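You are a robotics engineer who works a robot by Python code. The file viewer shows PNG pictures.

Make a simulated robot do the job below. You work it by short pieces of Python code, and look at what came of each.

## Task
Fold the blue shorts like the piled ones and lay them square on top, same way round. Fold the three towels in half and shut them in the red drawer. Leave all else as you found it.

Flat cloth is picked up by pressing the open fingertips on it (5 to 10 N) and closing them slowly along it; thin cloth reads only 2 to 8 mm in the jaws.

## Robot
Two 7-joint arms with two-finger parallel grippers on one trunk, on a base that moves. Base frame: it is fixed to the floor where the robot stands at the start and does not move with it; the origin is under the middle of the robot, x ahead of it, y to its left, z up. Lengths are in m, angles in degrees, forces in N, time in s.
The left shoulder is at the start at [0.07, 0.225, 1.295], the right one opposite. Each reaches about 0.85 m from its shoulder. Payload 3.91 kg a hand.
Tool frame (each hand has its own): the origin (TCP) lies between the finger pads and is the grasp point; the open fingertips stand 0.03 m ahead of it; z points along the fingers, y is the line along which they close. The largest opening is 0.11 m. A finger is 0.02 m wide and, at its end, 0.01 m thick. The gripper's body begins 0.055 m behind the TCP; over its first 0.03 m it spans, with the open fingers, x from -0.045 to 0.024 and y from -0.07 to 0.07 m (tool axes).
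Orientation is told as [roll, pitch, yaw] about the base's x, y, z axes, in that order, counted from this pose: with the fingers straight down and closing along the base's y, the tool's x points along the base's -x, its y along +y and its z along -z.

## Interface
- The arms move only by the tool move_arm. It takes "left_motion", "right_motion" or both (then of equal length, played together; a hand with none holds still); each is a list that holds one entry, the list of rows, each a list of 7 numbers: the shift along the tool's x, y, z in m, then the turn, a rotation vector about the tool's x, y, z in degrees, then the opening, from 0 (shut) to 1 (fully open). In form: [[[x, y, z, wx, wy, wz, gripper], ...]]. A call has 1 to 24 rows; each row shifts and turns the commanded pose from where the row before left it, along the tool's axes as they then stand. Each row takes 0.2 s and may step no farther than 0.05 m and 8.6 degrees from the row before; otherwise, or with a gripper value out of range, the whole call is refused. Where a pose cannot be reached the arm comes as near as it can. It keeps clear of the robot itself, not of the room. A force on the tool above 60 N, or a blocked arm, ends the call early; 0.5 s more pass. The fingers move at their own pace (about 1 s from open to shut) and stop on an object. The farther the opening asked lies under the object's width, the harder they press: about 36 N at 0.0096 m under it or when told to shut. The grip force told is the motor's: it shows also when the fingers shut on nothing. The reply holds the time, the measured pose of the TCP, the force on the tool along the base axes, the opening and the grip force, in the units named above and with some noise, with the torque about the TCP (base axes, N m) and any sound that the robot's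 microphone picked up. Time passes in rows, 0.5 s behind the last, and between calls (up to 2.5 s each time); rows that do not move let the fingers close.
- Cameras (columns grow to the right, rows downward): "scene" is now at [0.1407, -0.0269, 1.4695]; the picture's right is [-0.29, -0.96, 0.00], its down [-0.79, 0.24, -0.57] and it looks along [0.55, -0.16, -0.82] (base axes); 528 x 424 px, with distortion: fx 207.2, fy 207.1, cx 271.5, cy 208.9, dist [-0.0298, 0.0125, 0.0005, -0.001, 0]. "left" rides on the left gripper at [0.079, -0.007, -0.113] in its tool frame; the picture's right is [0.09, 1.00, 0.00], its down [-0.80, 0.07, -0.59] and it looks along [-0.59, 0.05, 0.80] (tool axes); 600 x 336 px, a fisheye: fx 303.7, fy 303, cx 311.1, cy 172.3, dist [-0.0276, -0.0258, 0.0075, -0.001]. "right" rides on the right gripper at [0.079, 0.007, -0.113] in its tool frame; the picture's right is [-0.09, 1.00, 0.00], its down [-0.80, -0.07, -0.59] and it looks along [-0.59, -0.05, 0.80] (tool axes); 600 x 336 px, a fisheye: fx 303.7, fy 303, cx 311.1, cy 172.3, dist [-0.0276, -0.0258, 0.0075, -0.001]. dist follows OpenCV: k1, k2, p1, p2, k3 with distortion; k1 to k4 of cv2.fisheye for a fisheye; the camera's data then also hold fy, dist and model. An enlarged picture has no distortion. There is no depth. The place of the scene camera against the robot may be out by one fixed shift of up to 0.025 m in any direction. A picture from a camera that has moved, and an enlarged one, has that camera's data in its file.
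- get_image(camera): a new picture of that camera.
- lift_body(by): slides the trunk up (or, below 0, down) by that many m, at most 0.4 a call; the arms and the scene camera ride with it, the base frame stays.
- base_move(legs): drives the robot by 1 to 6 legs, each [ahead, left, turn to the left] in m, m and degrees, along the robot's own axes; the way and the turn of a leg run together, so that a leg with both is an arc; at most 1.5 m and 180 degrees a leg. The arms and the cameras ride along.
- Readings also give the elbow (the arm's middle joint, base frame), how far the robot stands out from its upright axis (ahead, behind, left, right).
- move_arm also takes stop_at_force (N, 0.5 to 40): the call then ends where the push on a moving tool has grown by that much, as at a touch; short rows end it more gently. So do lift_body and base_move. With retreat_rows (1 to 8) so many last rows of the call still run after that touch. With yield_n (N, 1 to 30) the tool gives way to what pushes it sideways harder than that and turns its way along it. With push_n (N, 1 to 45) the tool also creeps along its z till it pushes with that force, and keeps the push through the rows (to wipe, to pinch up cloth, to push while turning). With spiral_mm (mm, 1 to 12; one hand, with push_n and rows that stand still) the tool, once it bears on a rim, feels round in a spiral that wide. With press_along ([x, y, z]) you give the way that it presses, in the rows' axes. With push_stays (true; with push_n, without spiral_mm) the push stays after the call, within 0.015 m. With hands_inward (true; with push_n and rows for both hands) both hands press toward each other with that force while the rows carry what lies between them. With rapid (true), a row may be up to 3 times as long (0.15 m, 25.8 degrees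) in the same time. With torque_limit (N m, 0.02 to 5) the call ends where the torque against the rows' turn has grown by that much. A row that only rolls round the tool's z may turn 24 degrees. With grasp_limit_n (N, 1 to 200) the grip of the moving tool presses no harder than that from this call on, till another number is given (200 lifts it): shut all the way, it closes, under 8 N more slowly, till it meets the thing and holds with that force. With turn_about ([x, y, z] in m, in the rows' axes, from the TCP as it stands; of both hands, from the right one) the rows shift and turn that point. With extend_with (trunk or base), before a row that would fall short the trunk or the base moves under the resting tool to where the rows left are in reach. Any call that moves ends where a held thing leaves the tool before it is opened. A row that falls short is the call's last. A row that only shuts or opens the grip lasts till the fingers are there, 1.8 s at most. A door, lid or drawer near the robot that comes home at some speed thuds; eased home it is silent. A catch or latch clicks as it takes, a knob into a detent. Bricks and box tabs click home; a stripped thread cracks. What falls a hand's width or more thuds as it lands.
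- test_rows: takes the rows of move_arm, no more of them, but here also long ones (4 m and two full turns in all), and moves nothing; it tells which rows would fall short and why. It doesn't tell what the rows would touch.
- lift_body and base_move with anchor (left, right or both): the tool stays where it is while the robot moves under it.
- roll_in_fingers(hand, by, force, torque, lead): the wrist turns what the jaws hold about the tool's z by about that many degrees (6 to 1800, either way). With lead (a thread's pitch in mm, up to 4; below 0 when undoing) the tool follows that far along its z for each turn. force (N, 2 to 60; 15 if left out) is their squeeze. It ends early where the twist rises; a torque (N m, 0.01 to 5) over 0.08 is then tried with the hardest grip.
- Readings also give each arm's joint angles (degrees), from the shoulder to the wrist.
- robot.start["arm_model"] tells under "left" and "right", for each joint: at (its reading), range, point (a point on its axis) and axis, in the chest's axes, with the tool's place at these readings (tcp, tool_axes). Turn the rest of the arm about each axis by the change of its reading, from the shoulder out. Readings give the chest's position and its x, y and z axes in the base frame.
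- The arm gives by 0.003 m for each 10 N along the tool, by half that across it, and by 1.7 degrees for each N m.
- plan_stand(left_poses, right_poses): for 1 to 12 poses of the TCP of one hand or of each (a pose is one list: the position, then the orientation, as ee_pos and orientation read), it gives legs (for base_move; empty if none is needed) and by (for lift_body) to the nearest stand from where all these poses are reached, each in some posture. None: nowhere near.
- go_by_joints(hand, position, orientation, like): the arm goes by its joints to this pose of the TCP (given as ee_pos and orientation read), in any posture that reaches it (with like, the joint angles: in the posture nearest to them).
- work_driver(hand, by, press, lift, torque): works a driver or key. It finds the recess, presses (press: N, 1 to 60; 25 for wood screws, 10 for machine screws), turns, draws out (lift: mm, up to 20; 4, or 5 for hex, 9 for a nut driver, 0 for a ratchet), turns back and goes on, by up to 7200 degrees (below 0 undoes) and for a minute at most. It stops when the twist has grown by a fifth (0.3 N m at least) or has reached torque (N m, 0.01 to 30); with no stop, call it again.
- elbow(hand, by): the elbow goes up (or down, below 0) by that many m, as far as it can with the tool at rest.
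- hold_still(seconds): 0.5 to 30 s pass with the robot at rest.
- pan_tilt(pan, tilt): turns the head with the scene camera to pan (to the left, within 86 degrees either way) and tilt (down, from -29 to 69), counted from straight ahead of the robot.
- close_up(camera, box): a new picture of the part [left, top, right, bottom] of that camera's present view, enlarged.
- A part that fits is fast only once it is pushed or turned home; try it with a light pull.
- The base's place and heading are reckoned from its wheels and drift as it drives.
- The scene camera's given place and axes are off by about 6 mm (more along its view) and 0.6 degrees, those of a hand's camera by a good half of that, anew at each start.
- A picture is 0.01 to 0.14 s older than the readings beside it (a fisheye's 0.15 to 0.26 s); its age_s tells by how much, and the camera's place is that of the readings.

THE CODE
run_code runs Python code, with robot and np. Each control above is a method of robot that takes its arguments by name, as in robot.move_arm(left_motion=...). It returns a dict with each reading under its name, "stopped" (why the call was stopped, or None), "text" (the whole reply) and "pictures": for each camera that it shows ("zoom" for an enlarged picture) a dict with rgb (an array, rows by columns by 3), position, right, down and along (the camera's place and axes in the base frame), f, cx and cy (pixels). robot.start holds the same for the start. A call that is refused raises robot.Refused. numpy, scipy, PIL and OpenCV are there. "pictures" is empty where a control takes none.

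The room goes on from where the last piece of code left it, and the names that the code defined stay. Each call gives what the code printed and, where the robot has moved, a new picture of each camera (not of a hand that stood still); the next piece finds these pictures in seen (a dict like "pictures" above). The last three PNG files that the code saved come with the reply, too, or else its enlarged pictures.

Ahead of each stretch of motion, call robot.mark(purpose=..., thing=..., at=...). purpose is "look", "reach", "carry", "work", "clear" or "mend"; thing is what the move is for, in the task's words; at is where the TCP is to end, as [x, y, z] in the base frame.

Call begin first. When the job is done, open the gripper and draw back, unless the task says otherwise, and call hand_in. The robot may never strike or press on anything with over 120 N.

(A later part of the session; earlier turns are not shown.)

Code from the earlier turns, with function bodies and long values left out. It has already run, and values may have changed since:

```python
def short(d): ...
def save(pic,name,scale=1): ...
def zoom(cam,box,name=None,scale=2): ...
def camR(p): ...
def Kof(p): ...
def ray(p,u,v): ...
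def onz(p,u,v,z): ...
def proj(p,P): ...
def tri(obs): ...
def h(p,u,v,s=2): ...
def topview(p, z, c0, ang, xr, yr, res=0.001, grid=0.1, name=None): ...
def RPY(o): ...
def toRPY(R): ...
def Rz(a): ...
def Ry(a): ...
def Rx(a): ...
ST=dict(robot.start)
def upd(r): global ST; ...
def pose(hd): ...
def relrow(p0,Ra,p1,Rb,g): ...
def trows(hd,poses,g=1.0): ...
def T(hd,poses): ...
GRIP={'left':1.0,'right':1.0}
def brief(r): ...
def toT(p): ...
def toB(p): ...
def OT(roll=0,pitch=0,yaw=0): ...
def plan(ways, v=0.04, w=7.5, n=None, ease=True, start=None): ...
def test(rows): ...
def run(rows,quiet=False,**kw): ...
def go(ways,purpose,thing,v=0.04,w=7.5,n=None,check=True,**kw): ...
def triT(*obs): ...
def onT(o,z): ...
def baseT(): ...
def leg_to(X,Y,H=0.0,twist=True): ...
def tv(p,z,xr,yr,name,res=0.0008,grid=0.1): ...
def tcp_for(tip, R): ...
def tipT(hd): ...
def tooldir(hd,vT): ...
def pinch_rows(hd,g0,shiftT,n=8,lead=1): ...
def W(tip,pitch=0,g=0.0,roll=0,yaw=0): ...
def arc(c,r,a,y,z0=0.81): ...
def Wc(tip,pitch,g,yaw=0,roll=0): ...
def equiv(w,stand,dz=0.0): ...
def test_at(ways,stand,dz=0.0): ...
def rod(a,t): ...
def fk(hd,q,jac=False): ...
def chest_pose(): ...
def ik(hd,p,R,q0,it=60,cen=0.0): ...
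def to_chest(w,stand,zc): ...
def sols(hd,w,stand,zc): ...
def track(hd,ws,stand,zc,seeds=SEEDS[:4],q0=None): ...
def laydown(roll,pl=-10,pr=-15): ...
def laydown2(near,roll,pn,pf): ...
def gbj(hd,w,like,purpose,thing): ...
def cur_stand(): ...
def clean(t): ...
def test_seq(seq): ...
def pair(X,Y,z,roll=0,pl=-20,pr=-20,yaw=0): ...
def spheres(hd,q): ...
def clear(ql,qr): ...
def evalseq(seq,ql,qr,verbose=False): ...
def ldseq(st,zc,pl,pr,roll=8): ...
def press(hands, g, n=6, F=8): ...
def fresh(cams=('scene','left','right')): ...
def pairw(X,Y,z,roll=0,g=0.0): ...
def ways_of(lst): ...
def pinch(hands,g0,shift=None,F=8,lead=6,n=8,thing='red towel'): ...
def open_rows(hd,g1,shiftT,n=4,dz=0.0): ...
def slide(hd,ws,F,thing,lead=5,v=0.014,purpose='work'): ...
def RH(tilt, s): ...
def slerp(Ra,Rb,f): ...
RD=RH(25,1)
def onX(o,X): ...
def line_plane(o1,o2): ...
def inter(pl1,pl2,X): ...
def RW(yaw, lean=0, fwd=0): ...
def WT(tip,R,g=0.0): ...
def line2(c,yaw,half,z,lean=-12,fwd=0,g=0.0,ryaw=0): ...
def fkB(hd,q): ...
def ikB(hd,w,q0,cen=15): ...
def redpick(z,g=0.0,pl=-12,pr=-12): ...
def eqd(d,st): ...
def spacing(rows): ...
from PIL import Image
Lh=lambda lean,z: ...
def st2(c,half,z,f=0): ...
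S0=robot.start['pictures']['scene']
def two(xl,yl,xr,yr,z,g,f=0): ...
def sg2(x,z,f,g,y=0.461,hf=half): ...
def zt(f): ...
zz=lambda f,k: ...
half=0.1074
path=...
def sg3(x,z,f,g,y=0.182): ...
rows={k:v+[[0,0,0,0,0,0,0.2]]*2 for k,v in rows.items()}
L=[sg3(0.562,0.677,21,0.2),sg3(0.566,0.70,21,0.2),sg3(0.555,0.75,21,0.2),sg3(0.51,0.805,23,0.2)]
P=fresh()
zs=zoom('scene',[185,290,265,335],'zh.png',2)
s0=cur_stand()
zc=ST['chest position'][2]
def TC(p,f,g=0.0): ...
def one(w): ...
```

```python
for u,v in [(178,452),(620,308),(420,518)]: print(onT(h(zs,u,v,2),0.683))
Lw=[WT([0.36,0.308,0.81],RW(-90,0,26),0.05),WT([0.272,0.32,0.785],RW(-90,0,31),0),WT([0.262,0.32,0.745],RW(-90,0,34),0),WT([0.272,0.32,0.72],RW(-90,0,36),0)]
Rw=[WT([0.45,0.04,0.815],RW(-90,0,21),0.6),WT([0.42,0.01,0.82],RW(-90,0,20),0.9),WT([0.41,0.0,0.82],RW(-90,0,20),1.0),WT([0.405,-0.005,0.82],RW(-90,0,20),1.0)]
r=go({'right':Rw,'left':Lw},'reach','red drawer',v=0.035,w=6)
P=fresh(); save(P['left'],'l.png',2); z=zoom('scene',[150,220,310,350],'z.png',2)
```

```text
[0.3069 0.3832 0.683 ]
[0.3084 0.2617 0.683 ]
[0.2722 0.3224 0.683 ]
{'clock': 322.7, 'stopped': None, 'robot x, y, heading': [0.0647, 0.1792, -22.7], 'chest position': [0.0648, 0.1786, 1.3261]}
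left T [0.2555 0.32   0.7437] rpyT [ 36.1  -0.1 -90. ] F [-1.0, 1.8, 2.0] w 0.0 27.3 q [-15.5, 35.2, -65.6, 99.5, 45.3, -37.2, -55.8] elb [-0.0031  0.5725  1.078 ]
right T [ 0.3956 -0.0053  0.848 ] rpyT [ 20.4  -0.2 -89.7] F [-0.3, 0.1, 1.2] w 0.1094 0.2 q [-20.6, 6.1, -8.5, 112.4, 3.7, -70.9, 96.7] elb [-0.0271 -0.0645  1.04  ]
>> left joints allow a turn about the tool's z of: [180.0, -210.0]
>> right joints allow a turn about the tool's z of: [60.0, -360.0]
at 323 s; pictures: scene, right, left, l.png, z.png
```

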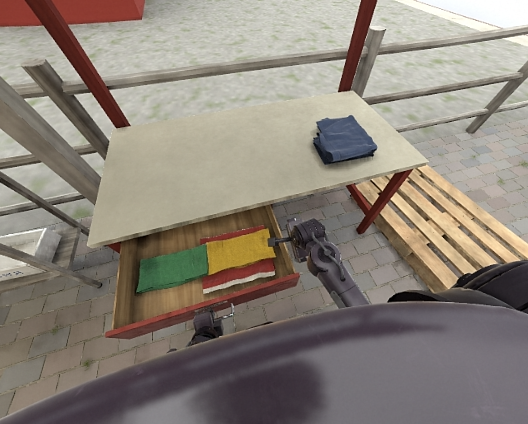

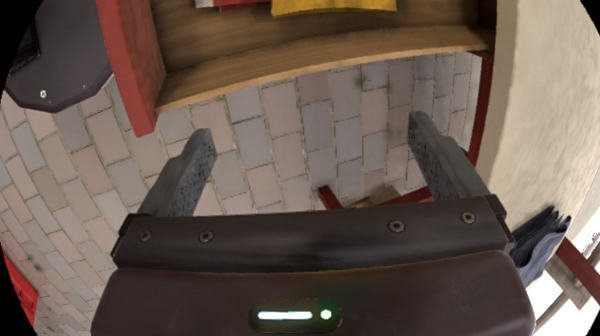

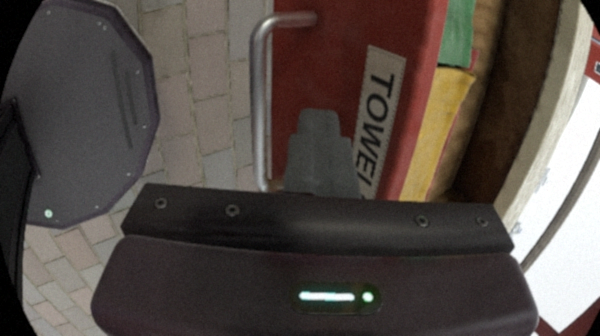

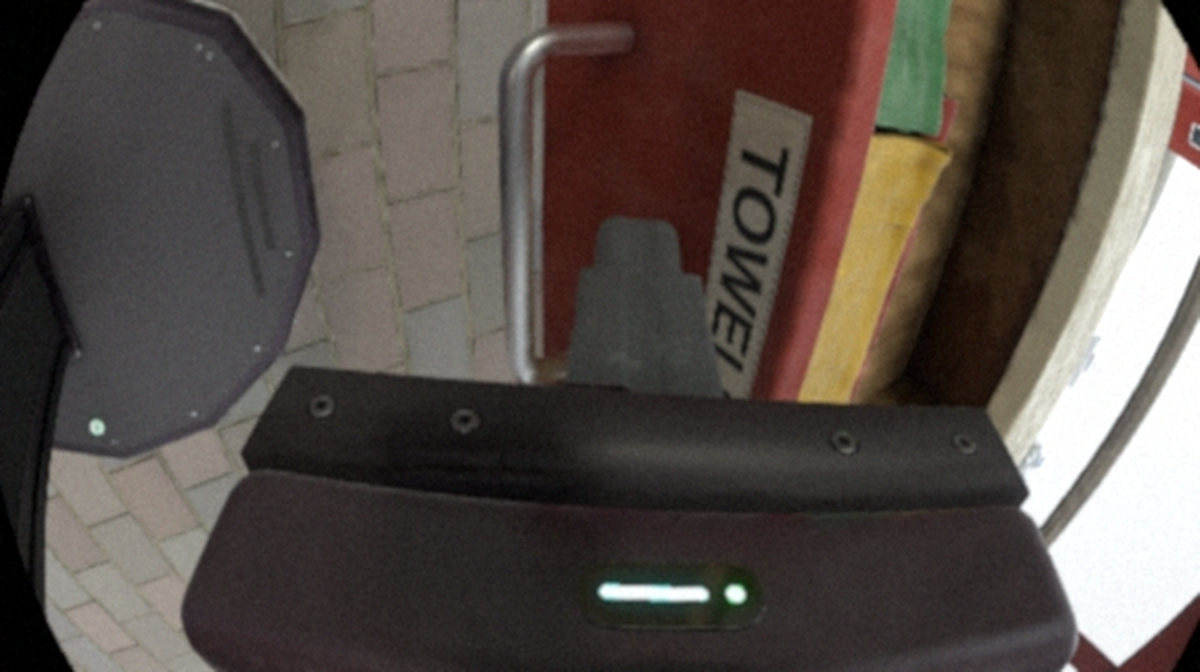

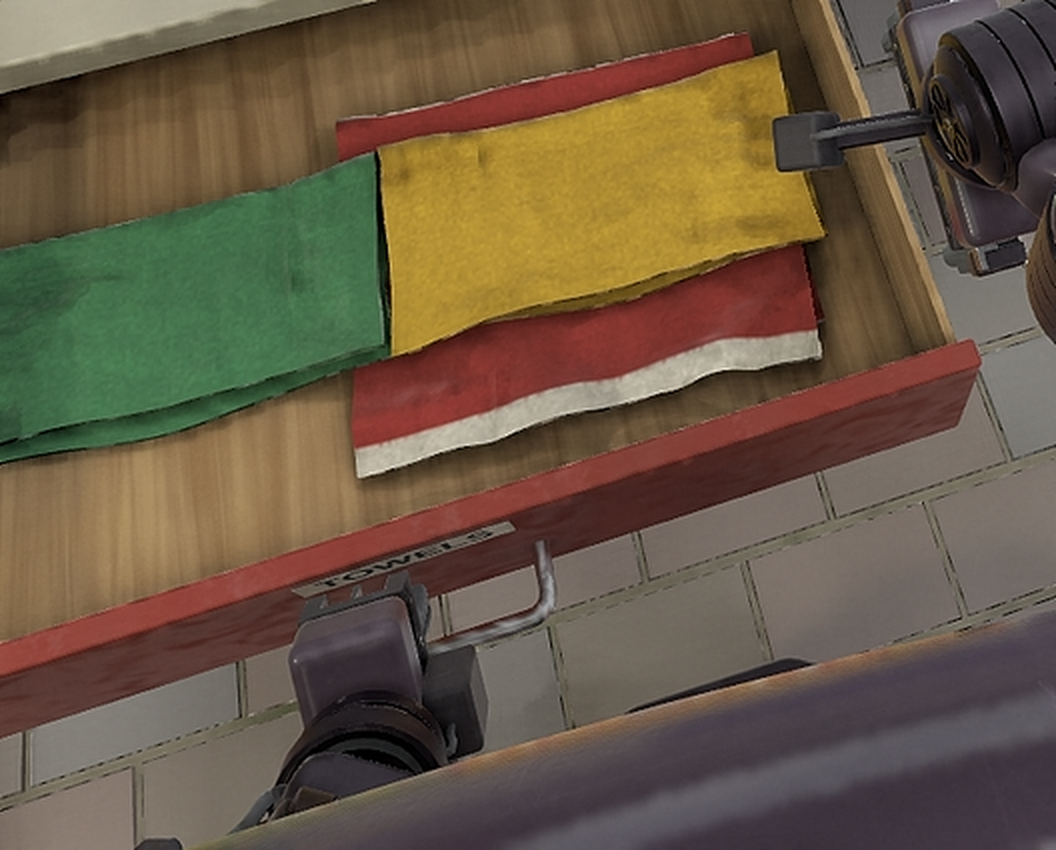

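```python
Lw=[WT([0.29,0.32,0.719],RW(-90,0,38),0),WT([0.38,0.32,0.717],RW(-90,0,48),0),WT([0.5,0.32,0.715],RW(-90,0,60),0),WT([0.622,0.32,0.714],RW(-90,0,65),0)]
rows=plan({'left':Lw},0.022,5); print(len(rows['left']),test(rows))
r=go({'left':Lw},'work','red drawer',v=0.022,w=5)
if r is not None and not r['stopped']:
    print(tipT('left'))
    rows=plan({'left':[WT([0.662,0.32,0.714],RW(-90,0,65),0)]},0.005,5,ease=False)
    print(test(rows))
    robot.mark(purpose='work',thing='red drawer',at=[float(x) for x in WT([0.648,0.32,0.714],RW(-90,0,65),0)[0]])
    r=run(rows,stop_at_force=12); print(r['text'][-700:])
print(tipT('left'))
P=fresh(); save(P['left'],'l.png',2); save(P['right'],'r.png',2); z=zoom('scene',[80,170,300,300],'z.png',2)
```

```text
18 every row is in reach
{'clock': 326.7, 'stopped': None, 'robot x, y, heading': [0.0646, 0.1792, -22.7], 'chest position': [0.0644, 0.179, 1.3261]}
left T [0.5906 0.3244 0.7266] rpyT [ 65.    0.6 -89.3] F [-6.9, 10.4, 6.4] w 0.0 26.9 q [22.6, 2.4, -55.5, 29.5, 33.1, -1.0, -42.8] elb [0.1839 0.4114 1.053 ]
right T [ 0.3948 -0.0051  0.8484] rpyT [ 20.4  -0.2 -89.7] F [0.4, 0.3, 0.7] w 0.1094 0.1 q [-20.7, 6.2, -8.6, 112.5, 3.8, -70.9, 96.8] elb [-0.028  -0.0649  1.04  ]
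>> left joints allow a turn about the tool's z of: [220.0, -120.0]
[0.6178 0.3249 0.7139]
left hand would fall short: row 9 (row 9: joint 4 at its end (1 is at the shoulder); short by 0.006 m and 0.0 degrees; the last pose is in reach with the trunk moved by -0.1 m; with extend_with the robot looks for a place from which the rows are in reach)
{'clock': 328.3, 'stopped': 'stopped in row 6 (left hand): the force on the tool passed its limit at 60 N (the readings are from after the stop); the commanded pose is now the measured one', 'robot x, y, heading': [0.0647, 0.179, -22.8], 'chest position': [0.0655, 0.1769, 1.3259]}
left T [0.6103 0.3213 0.7226] rpyT [ 64.8   0.5 -89.4] F [-6.8, 1.0, -3.0] w 0.0059 0.0 q [29.5, -6.1, -51.0, 10.9, 31.1, 7.5, -41.9] elb [0.2155 0.3672 1.074 ]
right T [ 0.3952 -0.0066  0.8478] rpyT [ 20.4  -0.2 -89.8] F [-0.8, 0.1, 1.8] w 0.1094 0.1 q [-20.8, 6.2, -8.6, 112.6, 3.8, -70.9, 96.7] elb [-0.028  -0.0649  1.04  ]
>> left joints allow a turn about the tool's z of: [140.0, -110.0]
>> heard: thud
>> stops so far: 1, the hardest at 60 N
>> stopped in row 6 (left hand): the force on the tool passed its limit at 60 N (the readings are from after the stop); the commanded pose is now the measured one
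width: 0.1094
right_gripper_force: 0.1
right_joint angles: [-20.8, 6.2, -8.6, 112.6, 3.8, -70.9, 96.7]
right_elbow: [-0.051, -0.049, 1.04]
left joints allow a turn about the tool's z of: [140.0, -110.0]
trunk travel left (down, up): [-0.821, 0.119]
robot x, y, heading: [0.0647, 0.179, -22.8]
stands out: [0.66, 0.26, 0.28, 0.31]
chest position: [0.0655, 0.1769, 1.3259]
chest axes: [[0.9226, -0.3858, -0.0023], [0.3858, 0.9226, 0.0007], [0.0019, -0.0015, 1.0]]
head pan, tilt: [-16.7, 55.1]
heard: thud
stops so far: 1, the hardest at 60 N
stopped in row 6 (left hand): the force on the tool passed its limit at 60 N (the readings are from after the stop); the commanded pose is now the measured one
[0.6374 0.3217 0.7098]
at 328 s; hardest force stop 60 N; pictures: scene, left, l.png, r.png, z.png
```

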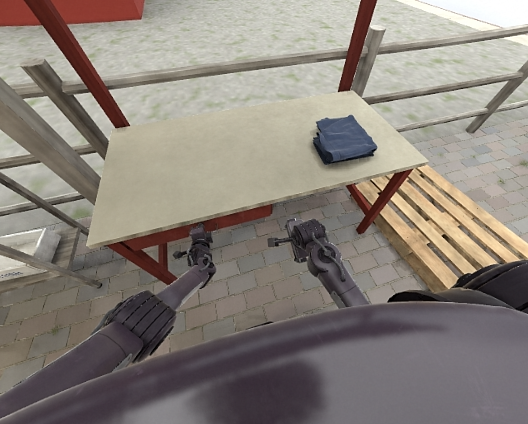

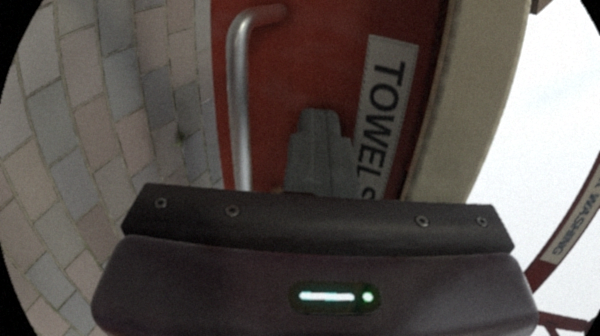

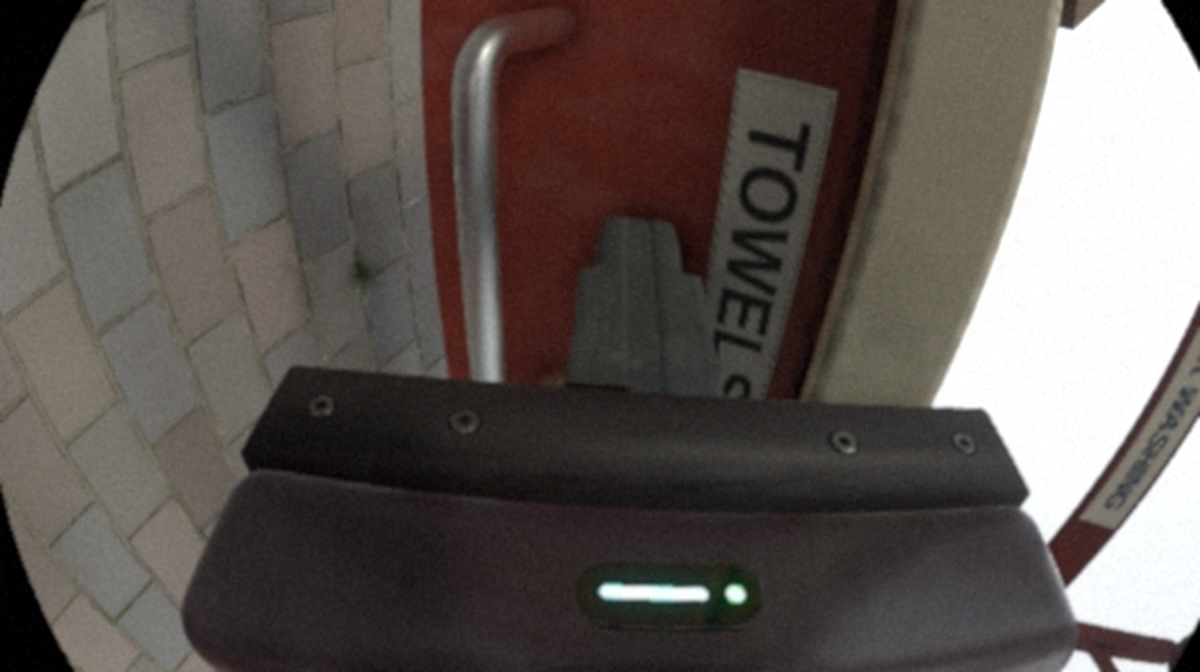

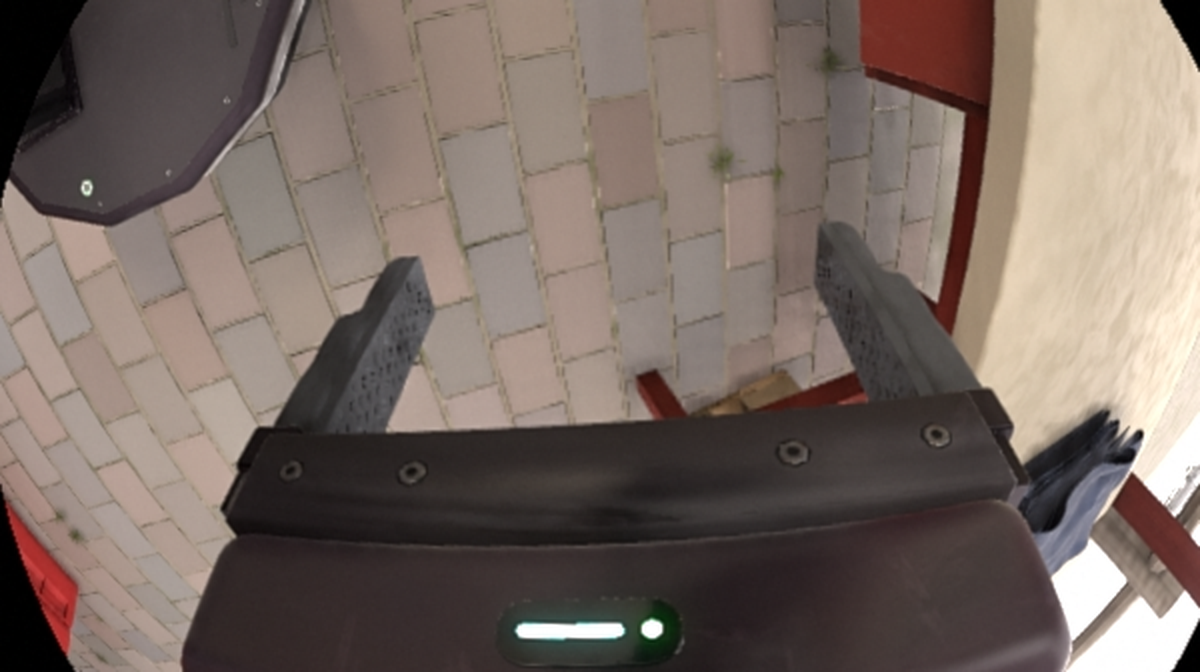

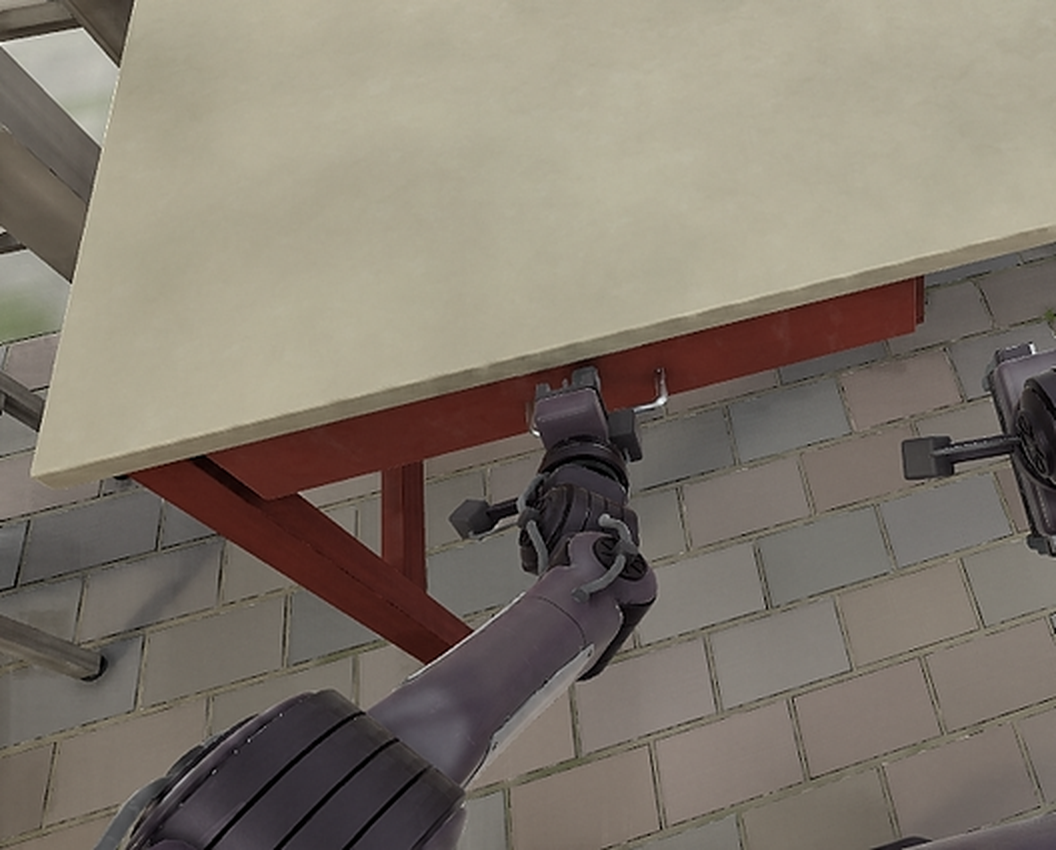

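```python
GRIP['left']=0.05
Lw=[WT([0.59,0.322,0.722],RW(-90,0,64),0.05),WT([0.52,0.33,0.755],RW(-90,0,52),0.4),WT([0.42,0.36,0.81],RW(-90,0,28),1.0)]
r=go({'left':Lw},'clear','red drawer',v=0.03,w=6)
P=fresh()
z1=zoom('scene',[80,170,300,300],'z1.png',2)
z2=zoom('scene',[295,100,395,180],'z2.png',2)
save(P['left'],'l.png',2)
```

```text
{'clock': 331.0, 'stopped': None, 'robot x, y, heading': [0.0647, 0.1792, -22.7], 'chest position': [0.0656, 0.1787, 1.3262]}
left T [0.4071 0.3616 0.8397] rpyT [ 28.2   0.1 -90. ] F [-0.2, 0.7, 0.0] w 0.1096 0.1 q [-4.4, 39.4, -37.0, 110.1, -11.7, -60.5, -28.3] elb [0.0554 0.596  1.086 ]
right T [ 0.3952 -0.005   0.848 ] rpyT [ 20.4  -0.2 -89.7] F [-1.2, 0.3, 0.2] w 0.1094 0.0 q [-20.8, 6.2, -8.6, 112.5, 3.8, -70.9, 96.7] elb [-0.028  -0.0649  1.04  ]
>> left joints allow a turn about the tool's z of: [240.0, -140.0]
>> stops so far: 1, the hardest at 60 N
at 331 s; pictures: scene, left, z1.png, z2.png, l.png
```

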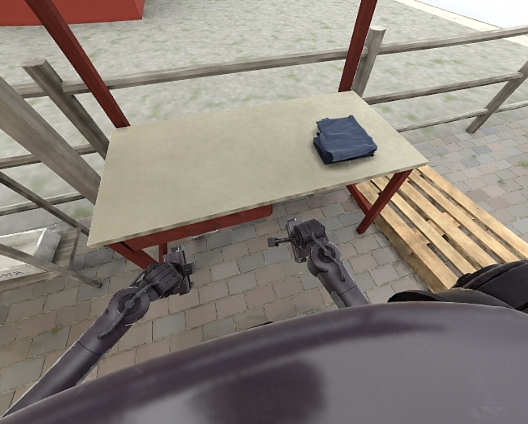

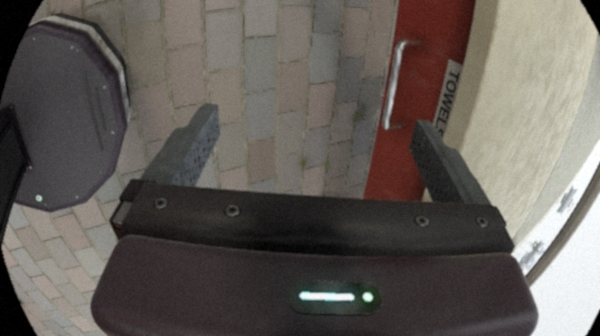

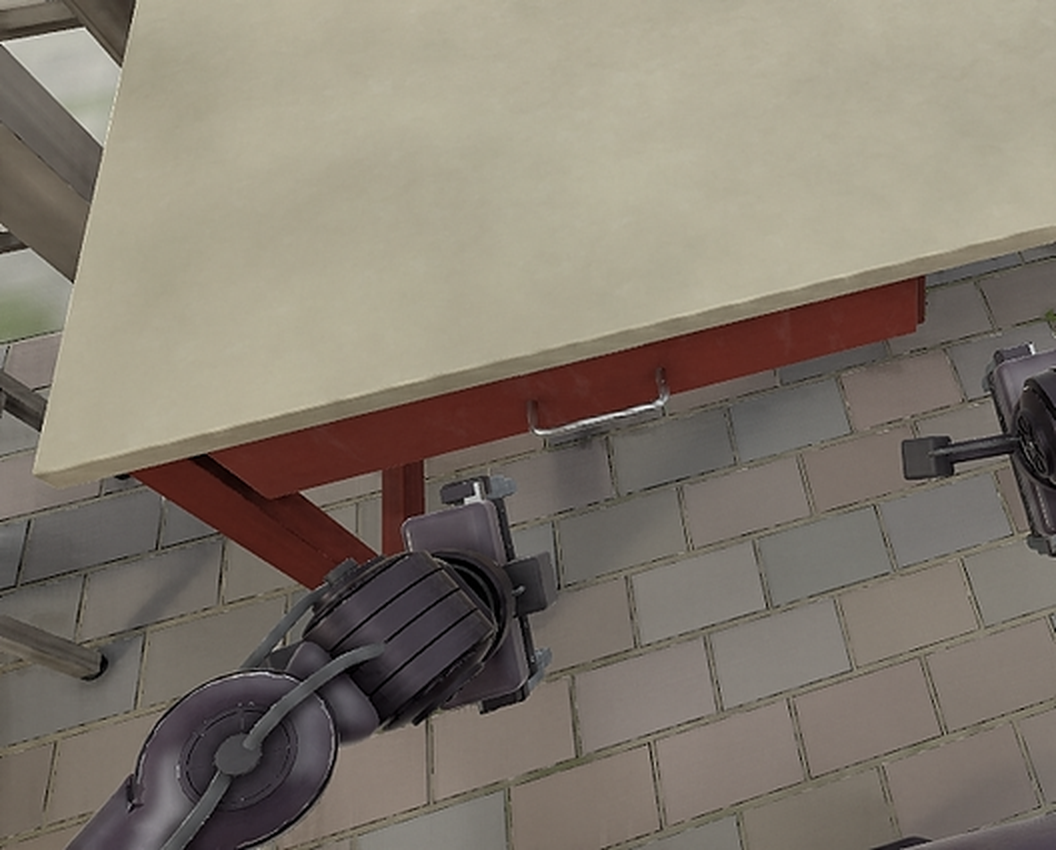

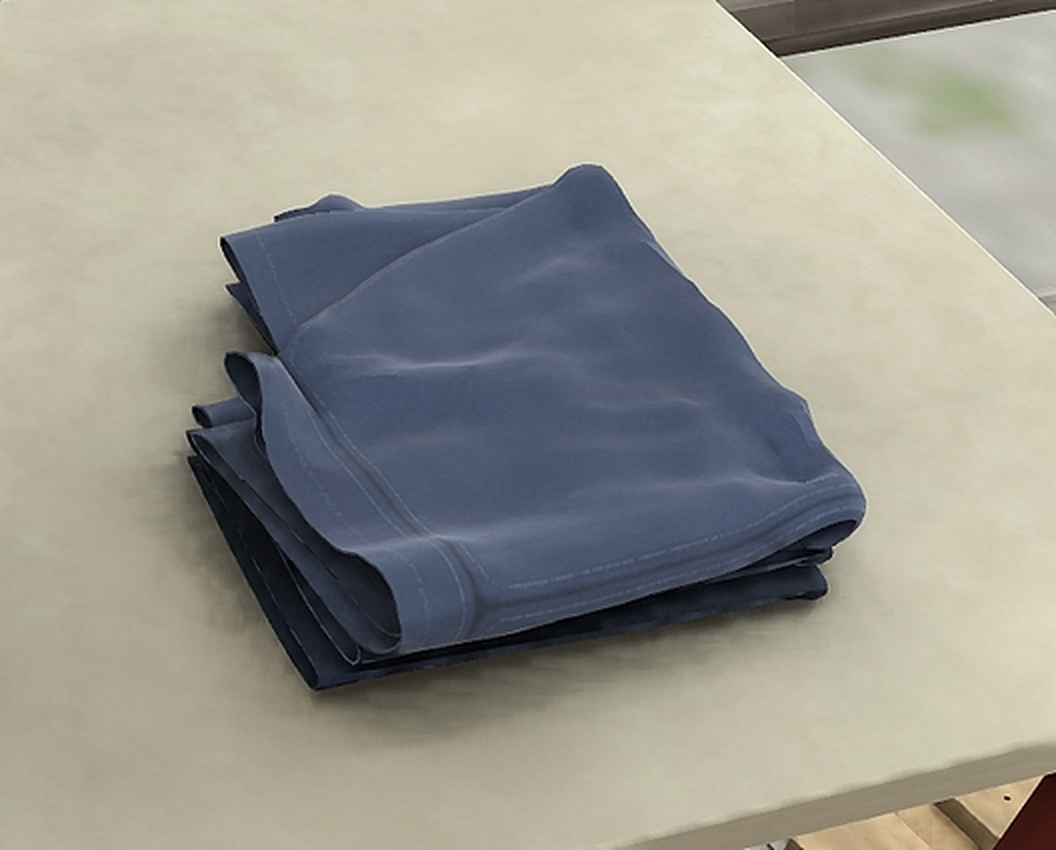

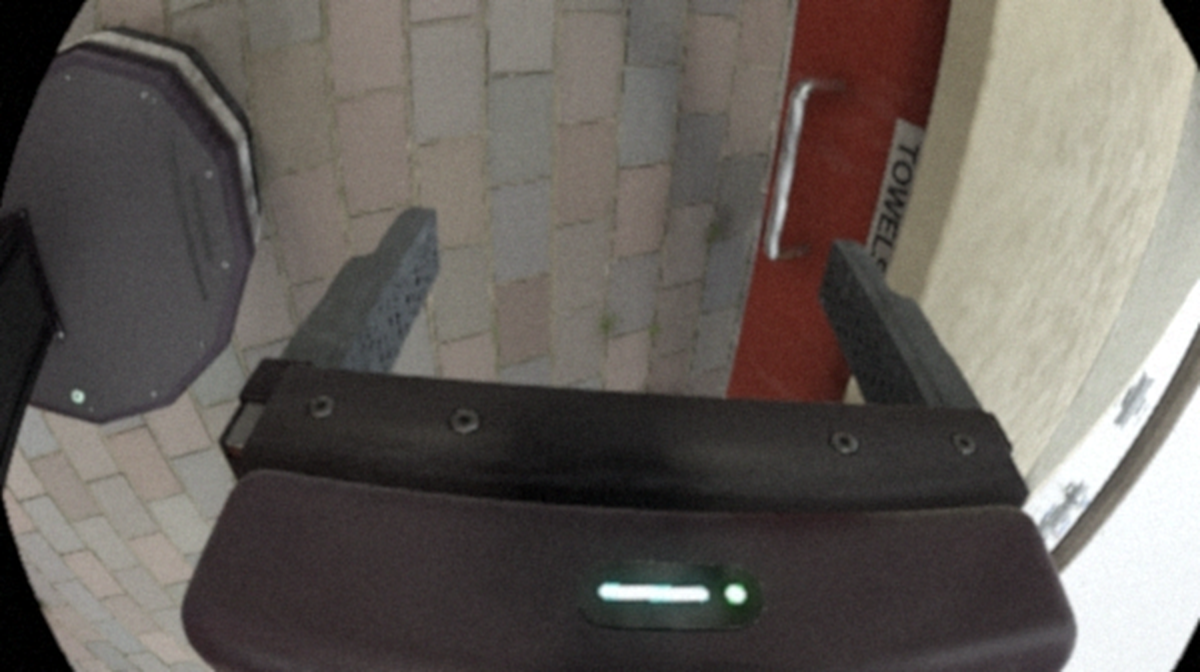

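```python
print('now handle',[onT(h(z1,u,v,2),0.683) for u,v in [(560,430),(650,406)]],'feet',[onT(h(z1,u,v,2),0.683) for u,v in [(533,402),(661,370)]])
print('now table lower edge',[onT(h(z1,u,v,2),0.765) for u,v in [(500,381),(700,331)]])
print('now front bottom',[onT(h(z1,u,v,2),0.62) for u,v in [(268,498),(914,333)]])
a=tv(S0,0.683,(0.52,0.80),(-0.05,0.75),'a.png',res=0.0008,grid=0.05)
b=tv(P['scene'],0.683,(0.52,0.80),(-0.05,0.75),'b.png',res=0.0008,grid=0.05)
A=Image.open('a.png');B=Image.open('b.png');C=Image.new('RGB',(A.width,A.height*2));C.paste(A,(0,0));C.paste(B,(0,A.height));C.save('c.png')
zr=zoom('right',[400,0,520,90],'zr.png',1)
```

```text
now handle [array([0.6267, 0.365 , 0.683 ]), array([0.6283, 0.2815, 0.683 ])] feet [array([0.6641, 0.387 , 0.683 ]), array([0.6648, 0.266 , 0.683 ])]
now table lower edge [array([0.6395, 0.3906, 0.765 ]), array([0.6416, 0.2168, 0.765 ])]
now front bottom [array([0.6707, 0.6547, 0.62  ]), array([0.6753, 0.0083, 0.62  ])]
at 331 s; pictures: b.png, c.png, zr.png
```

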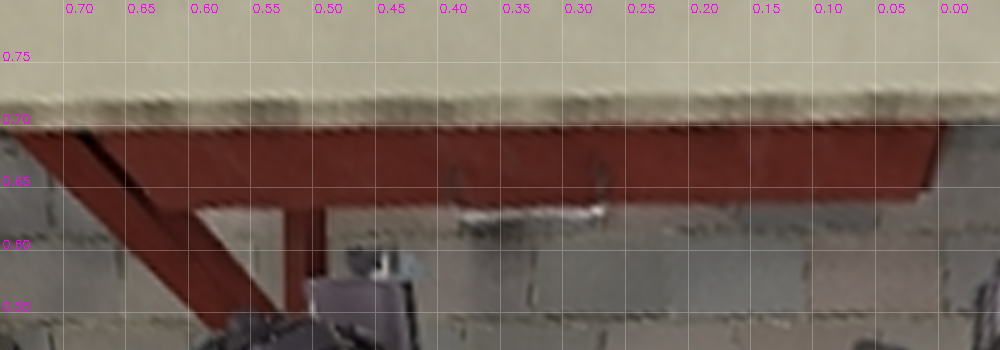

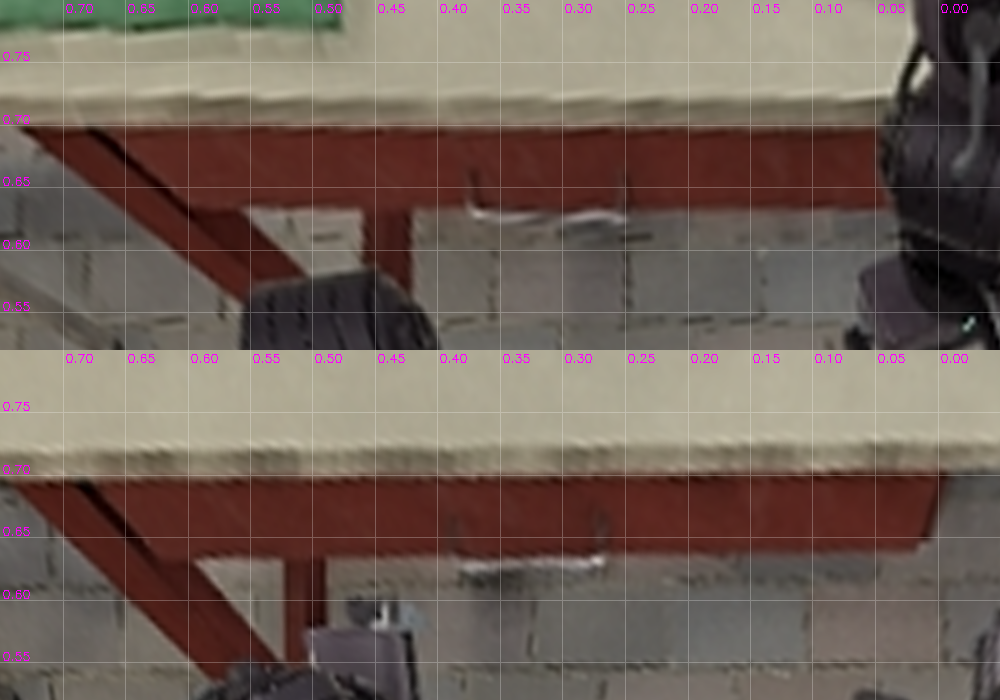

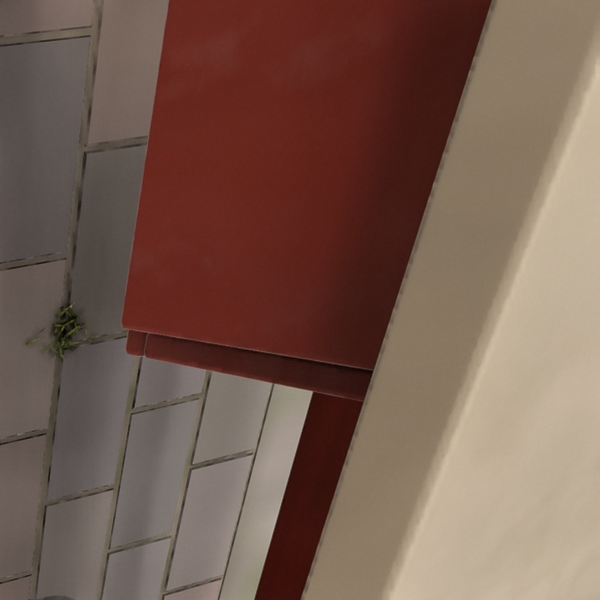

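Request:
hand_in()

```text
Handed in.
```

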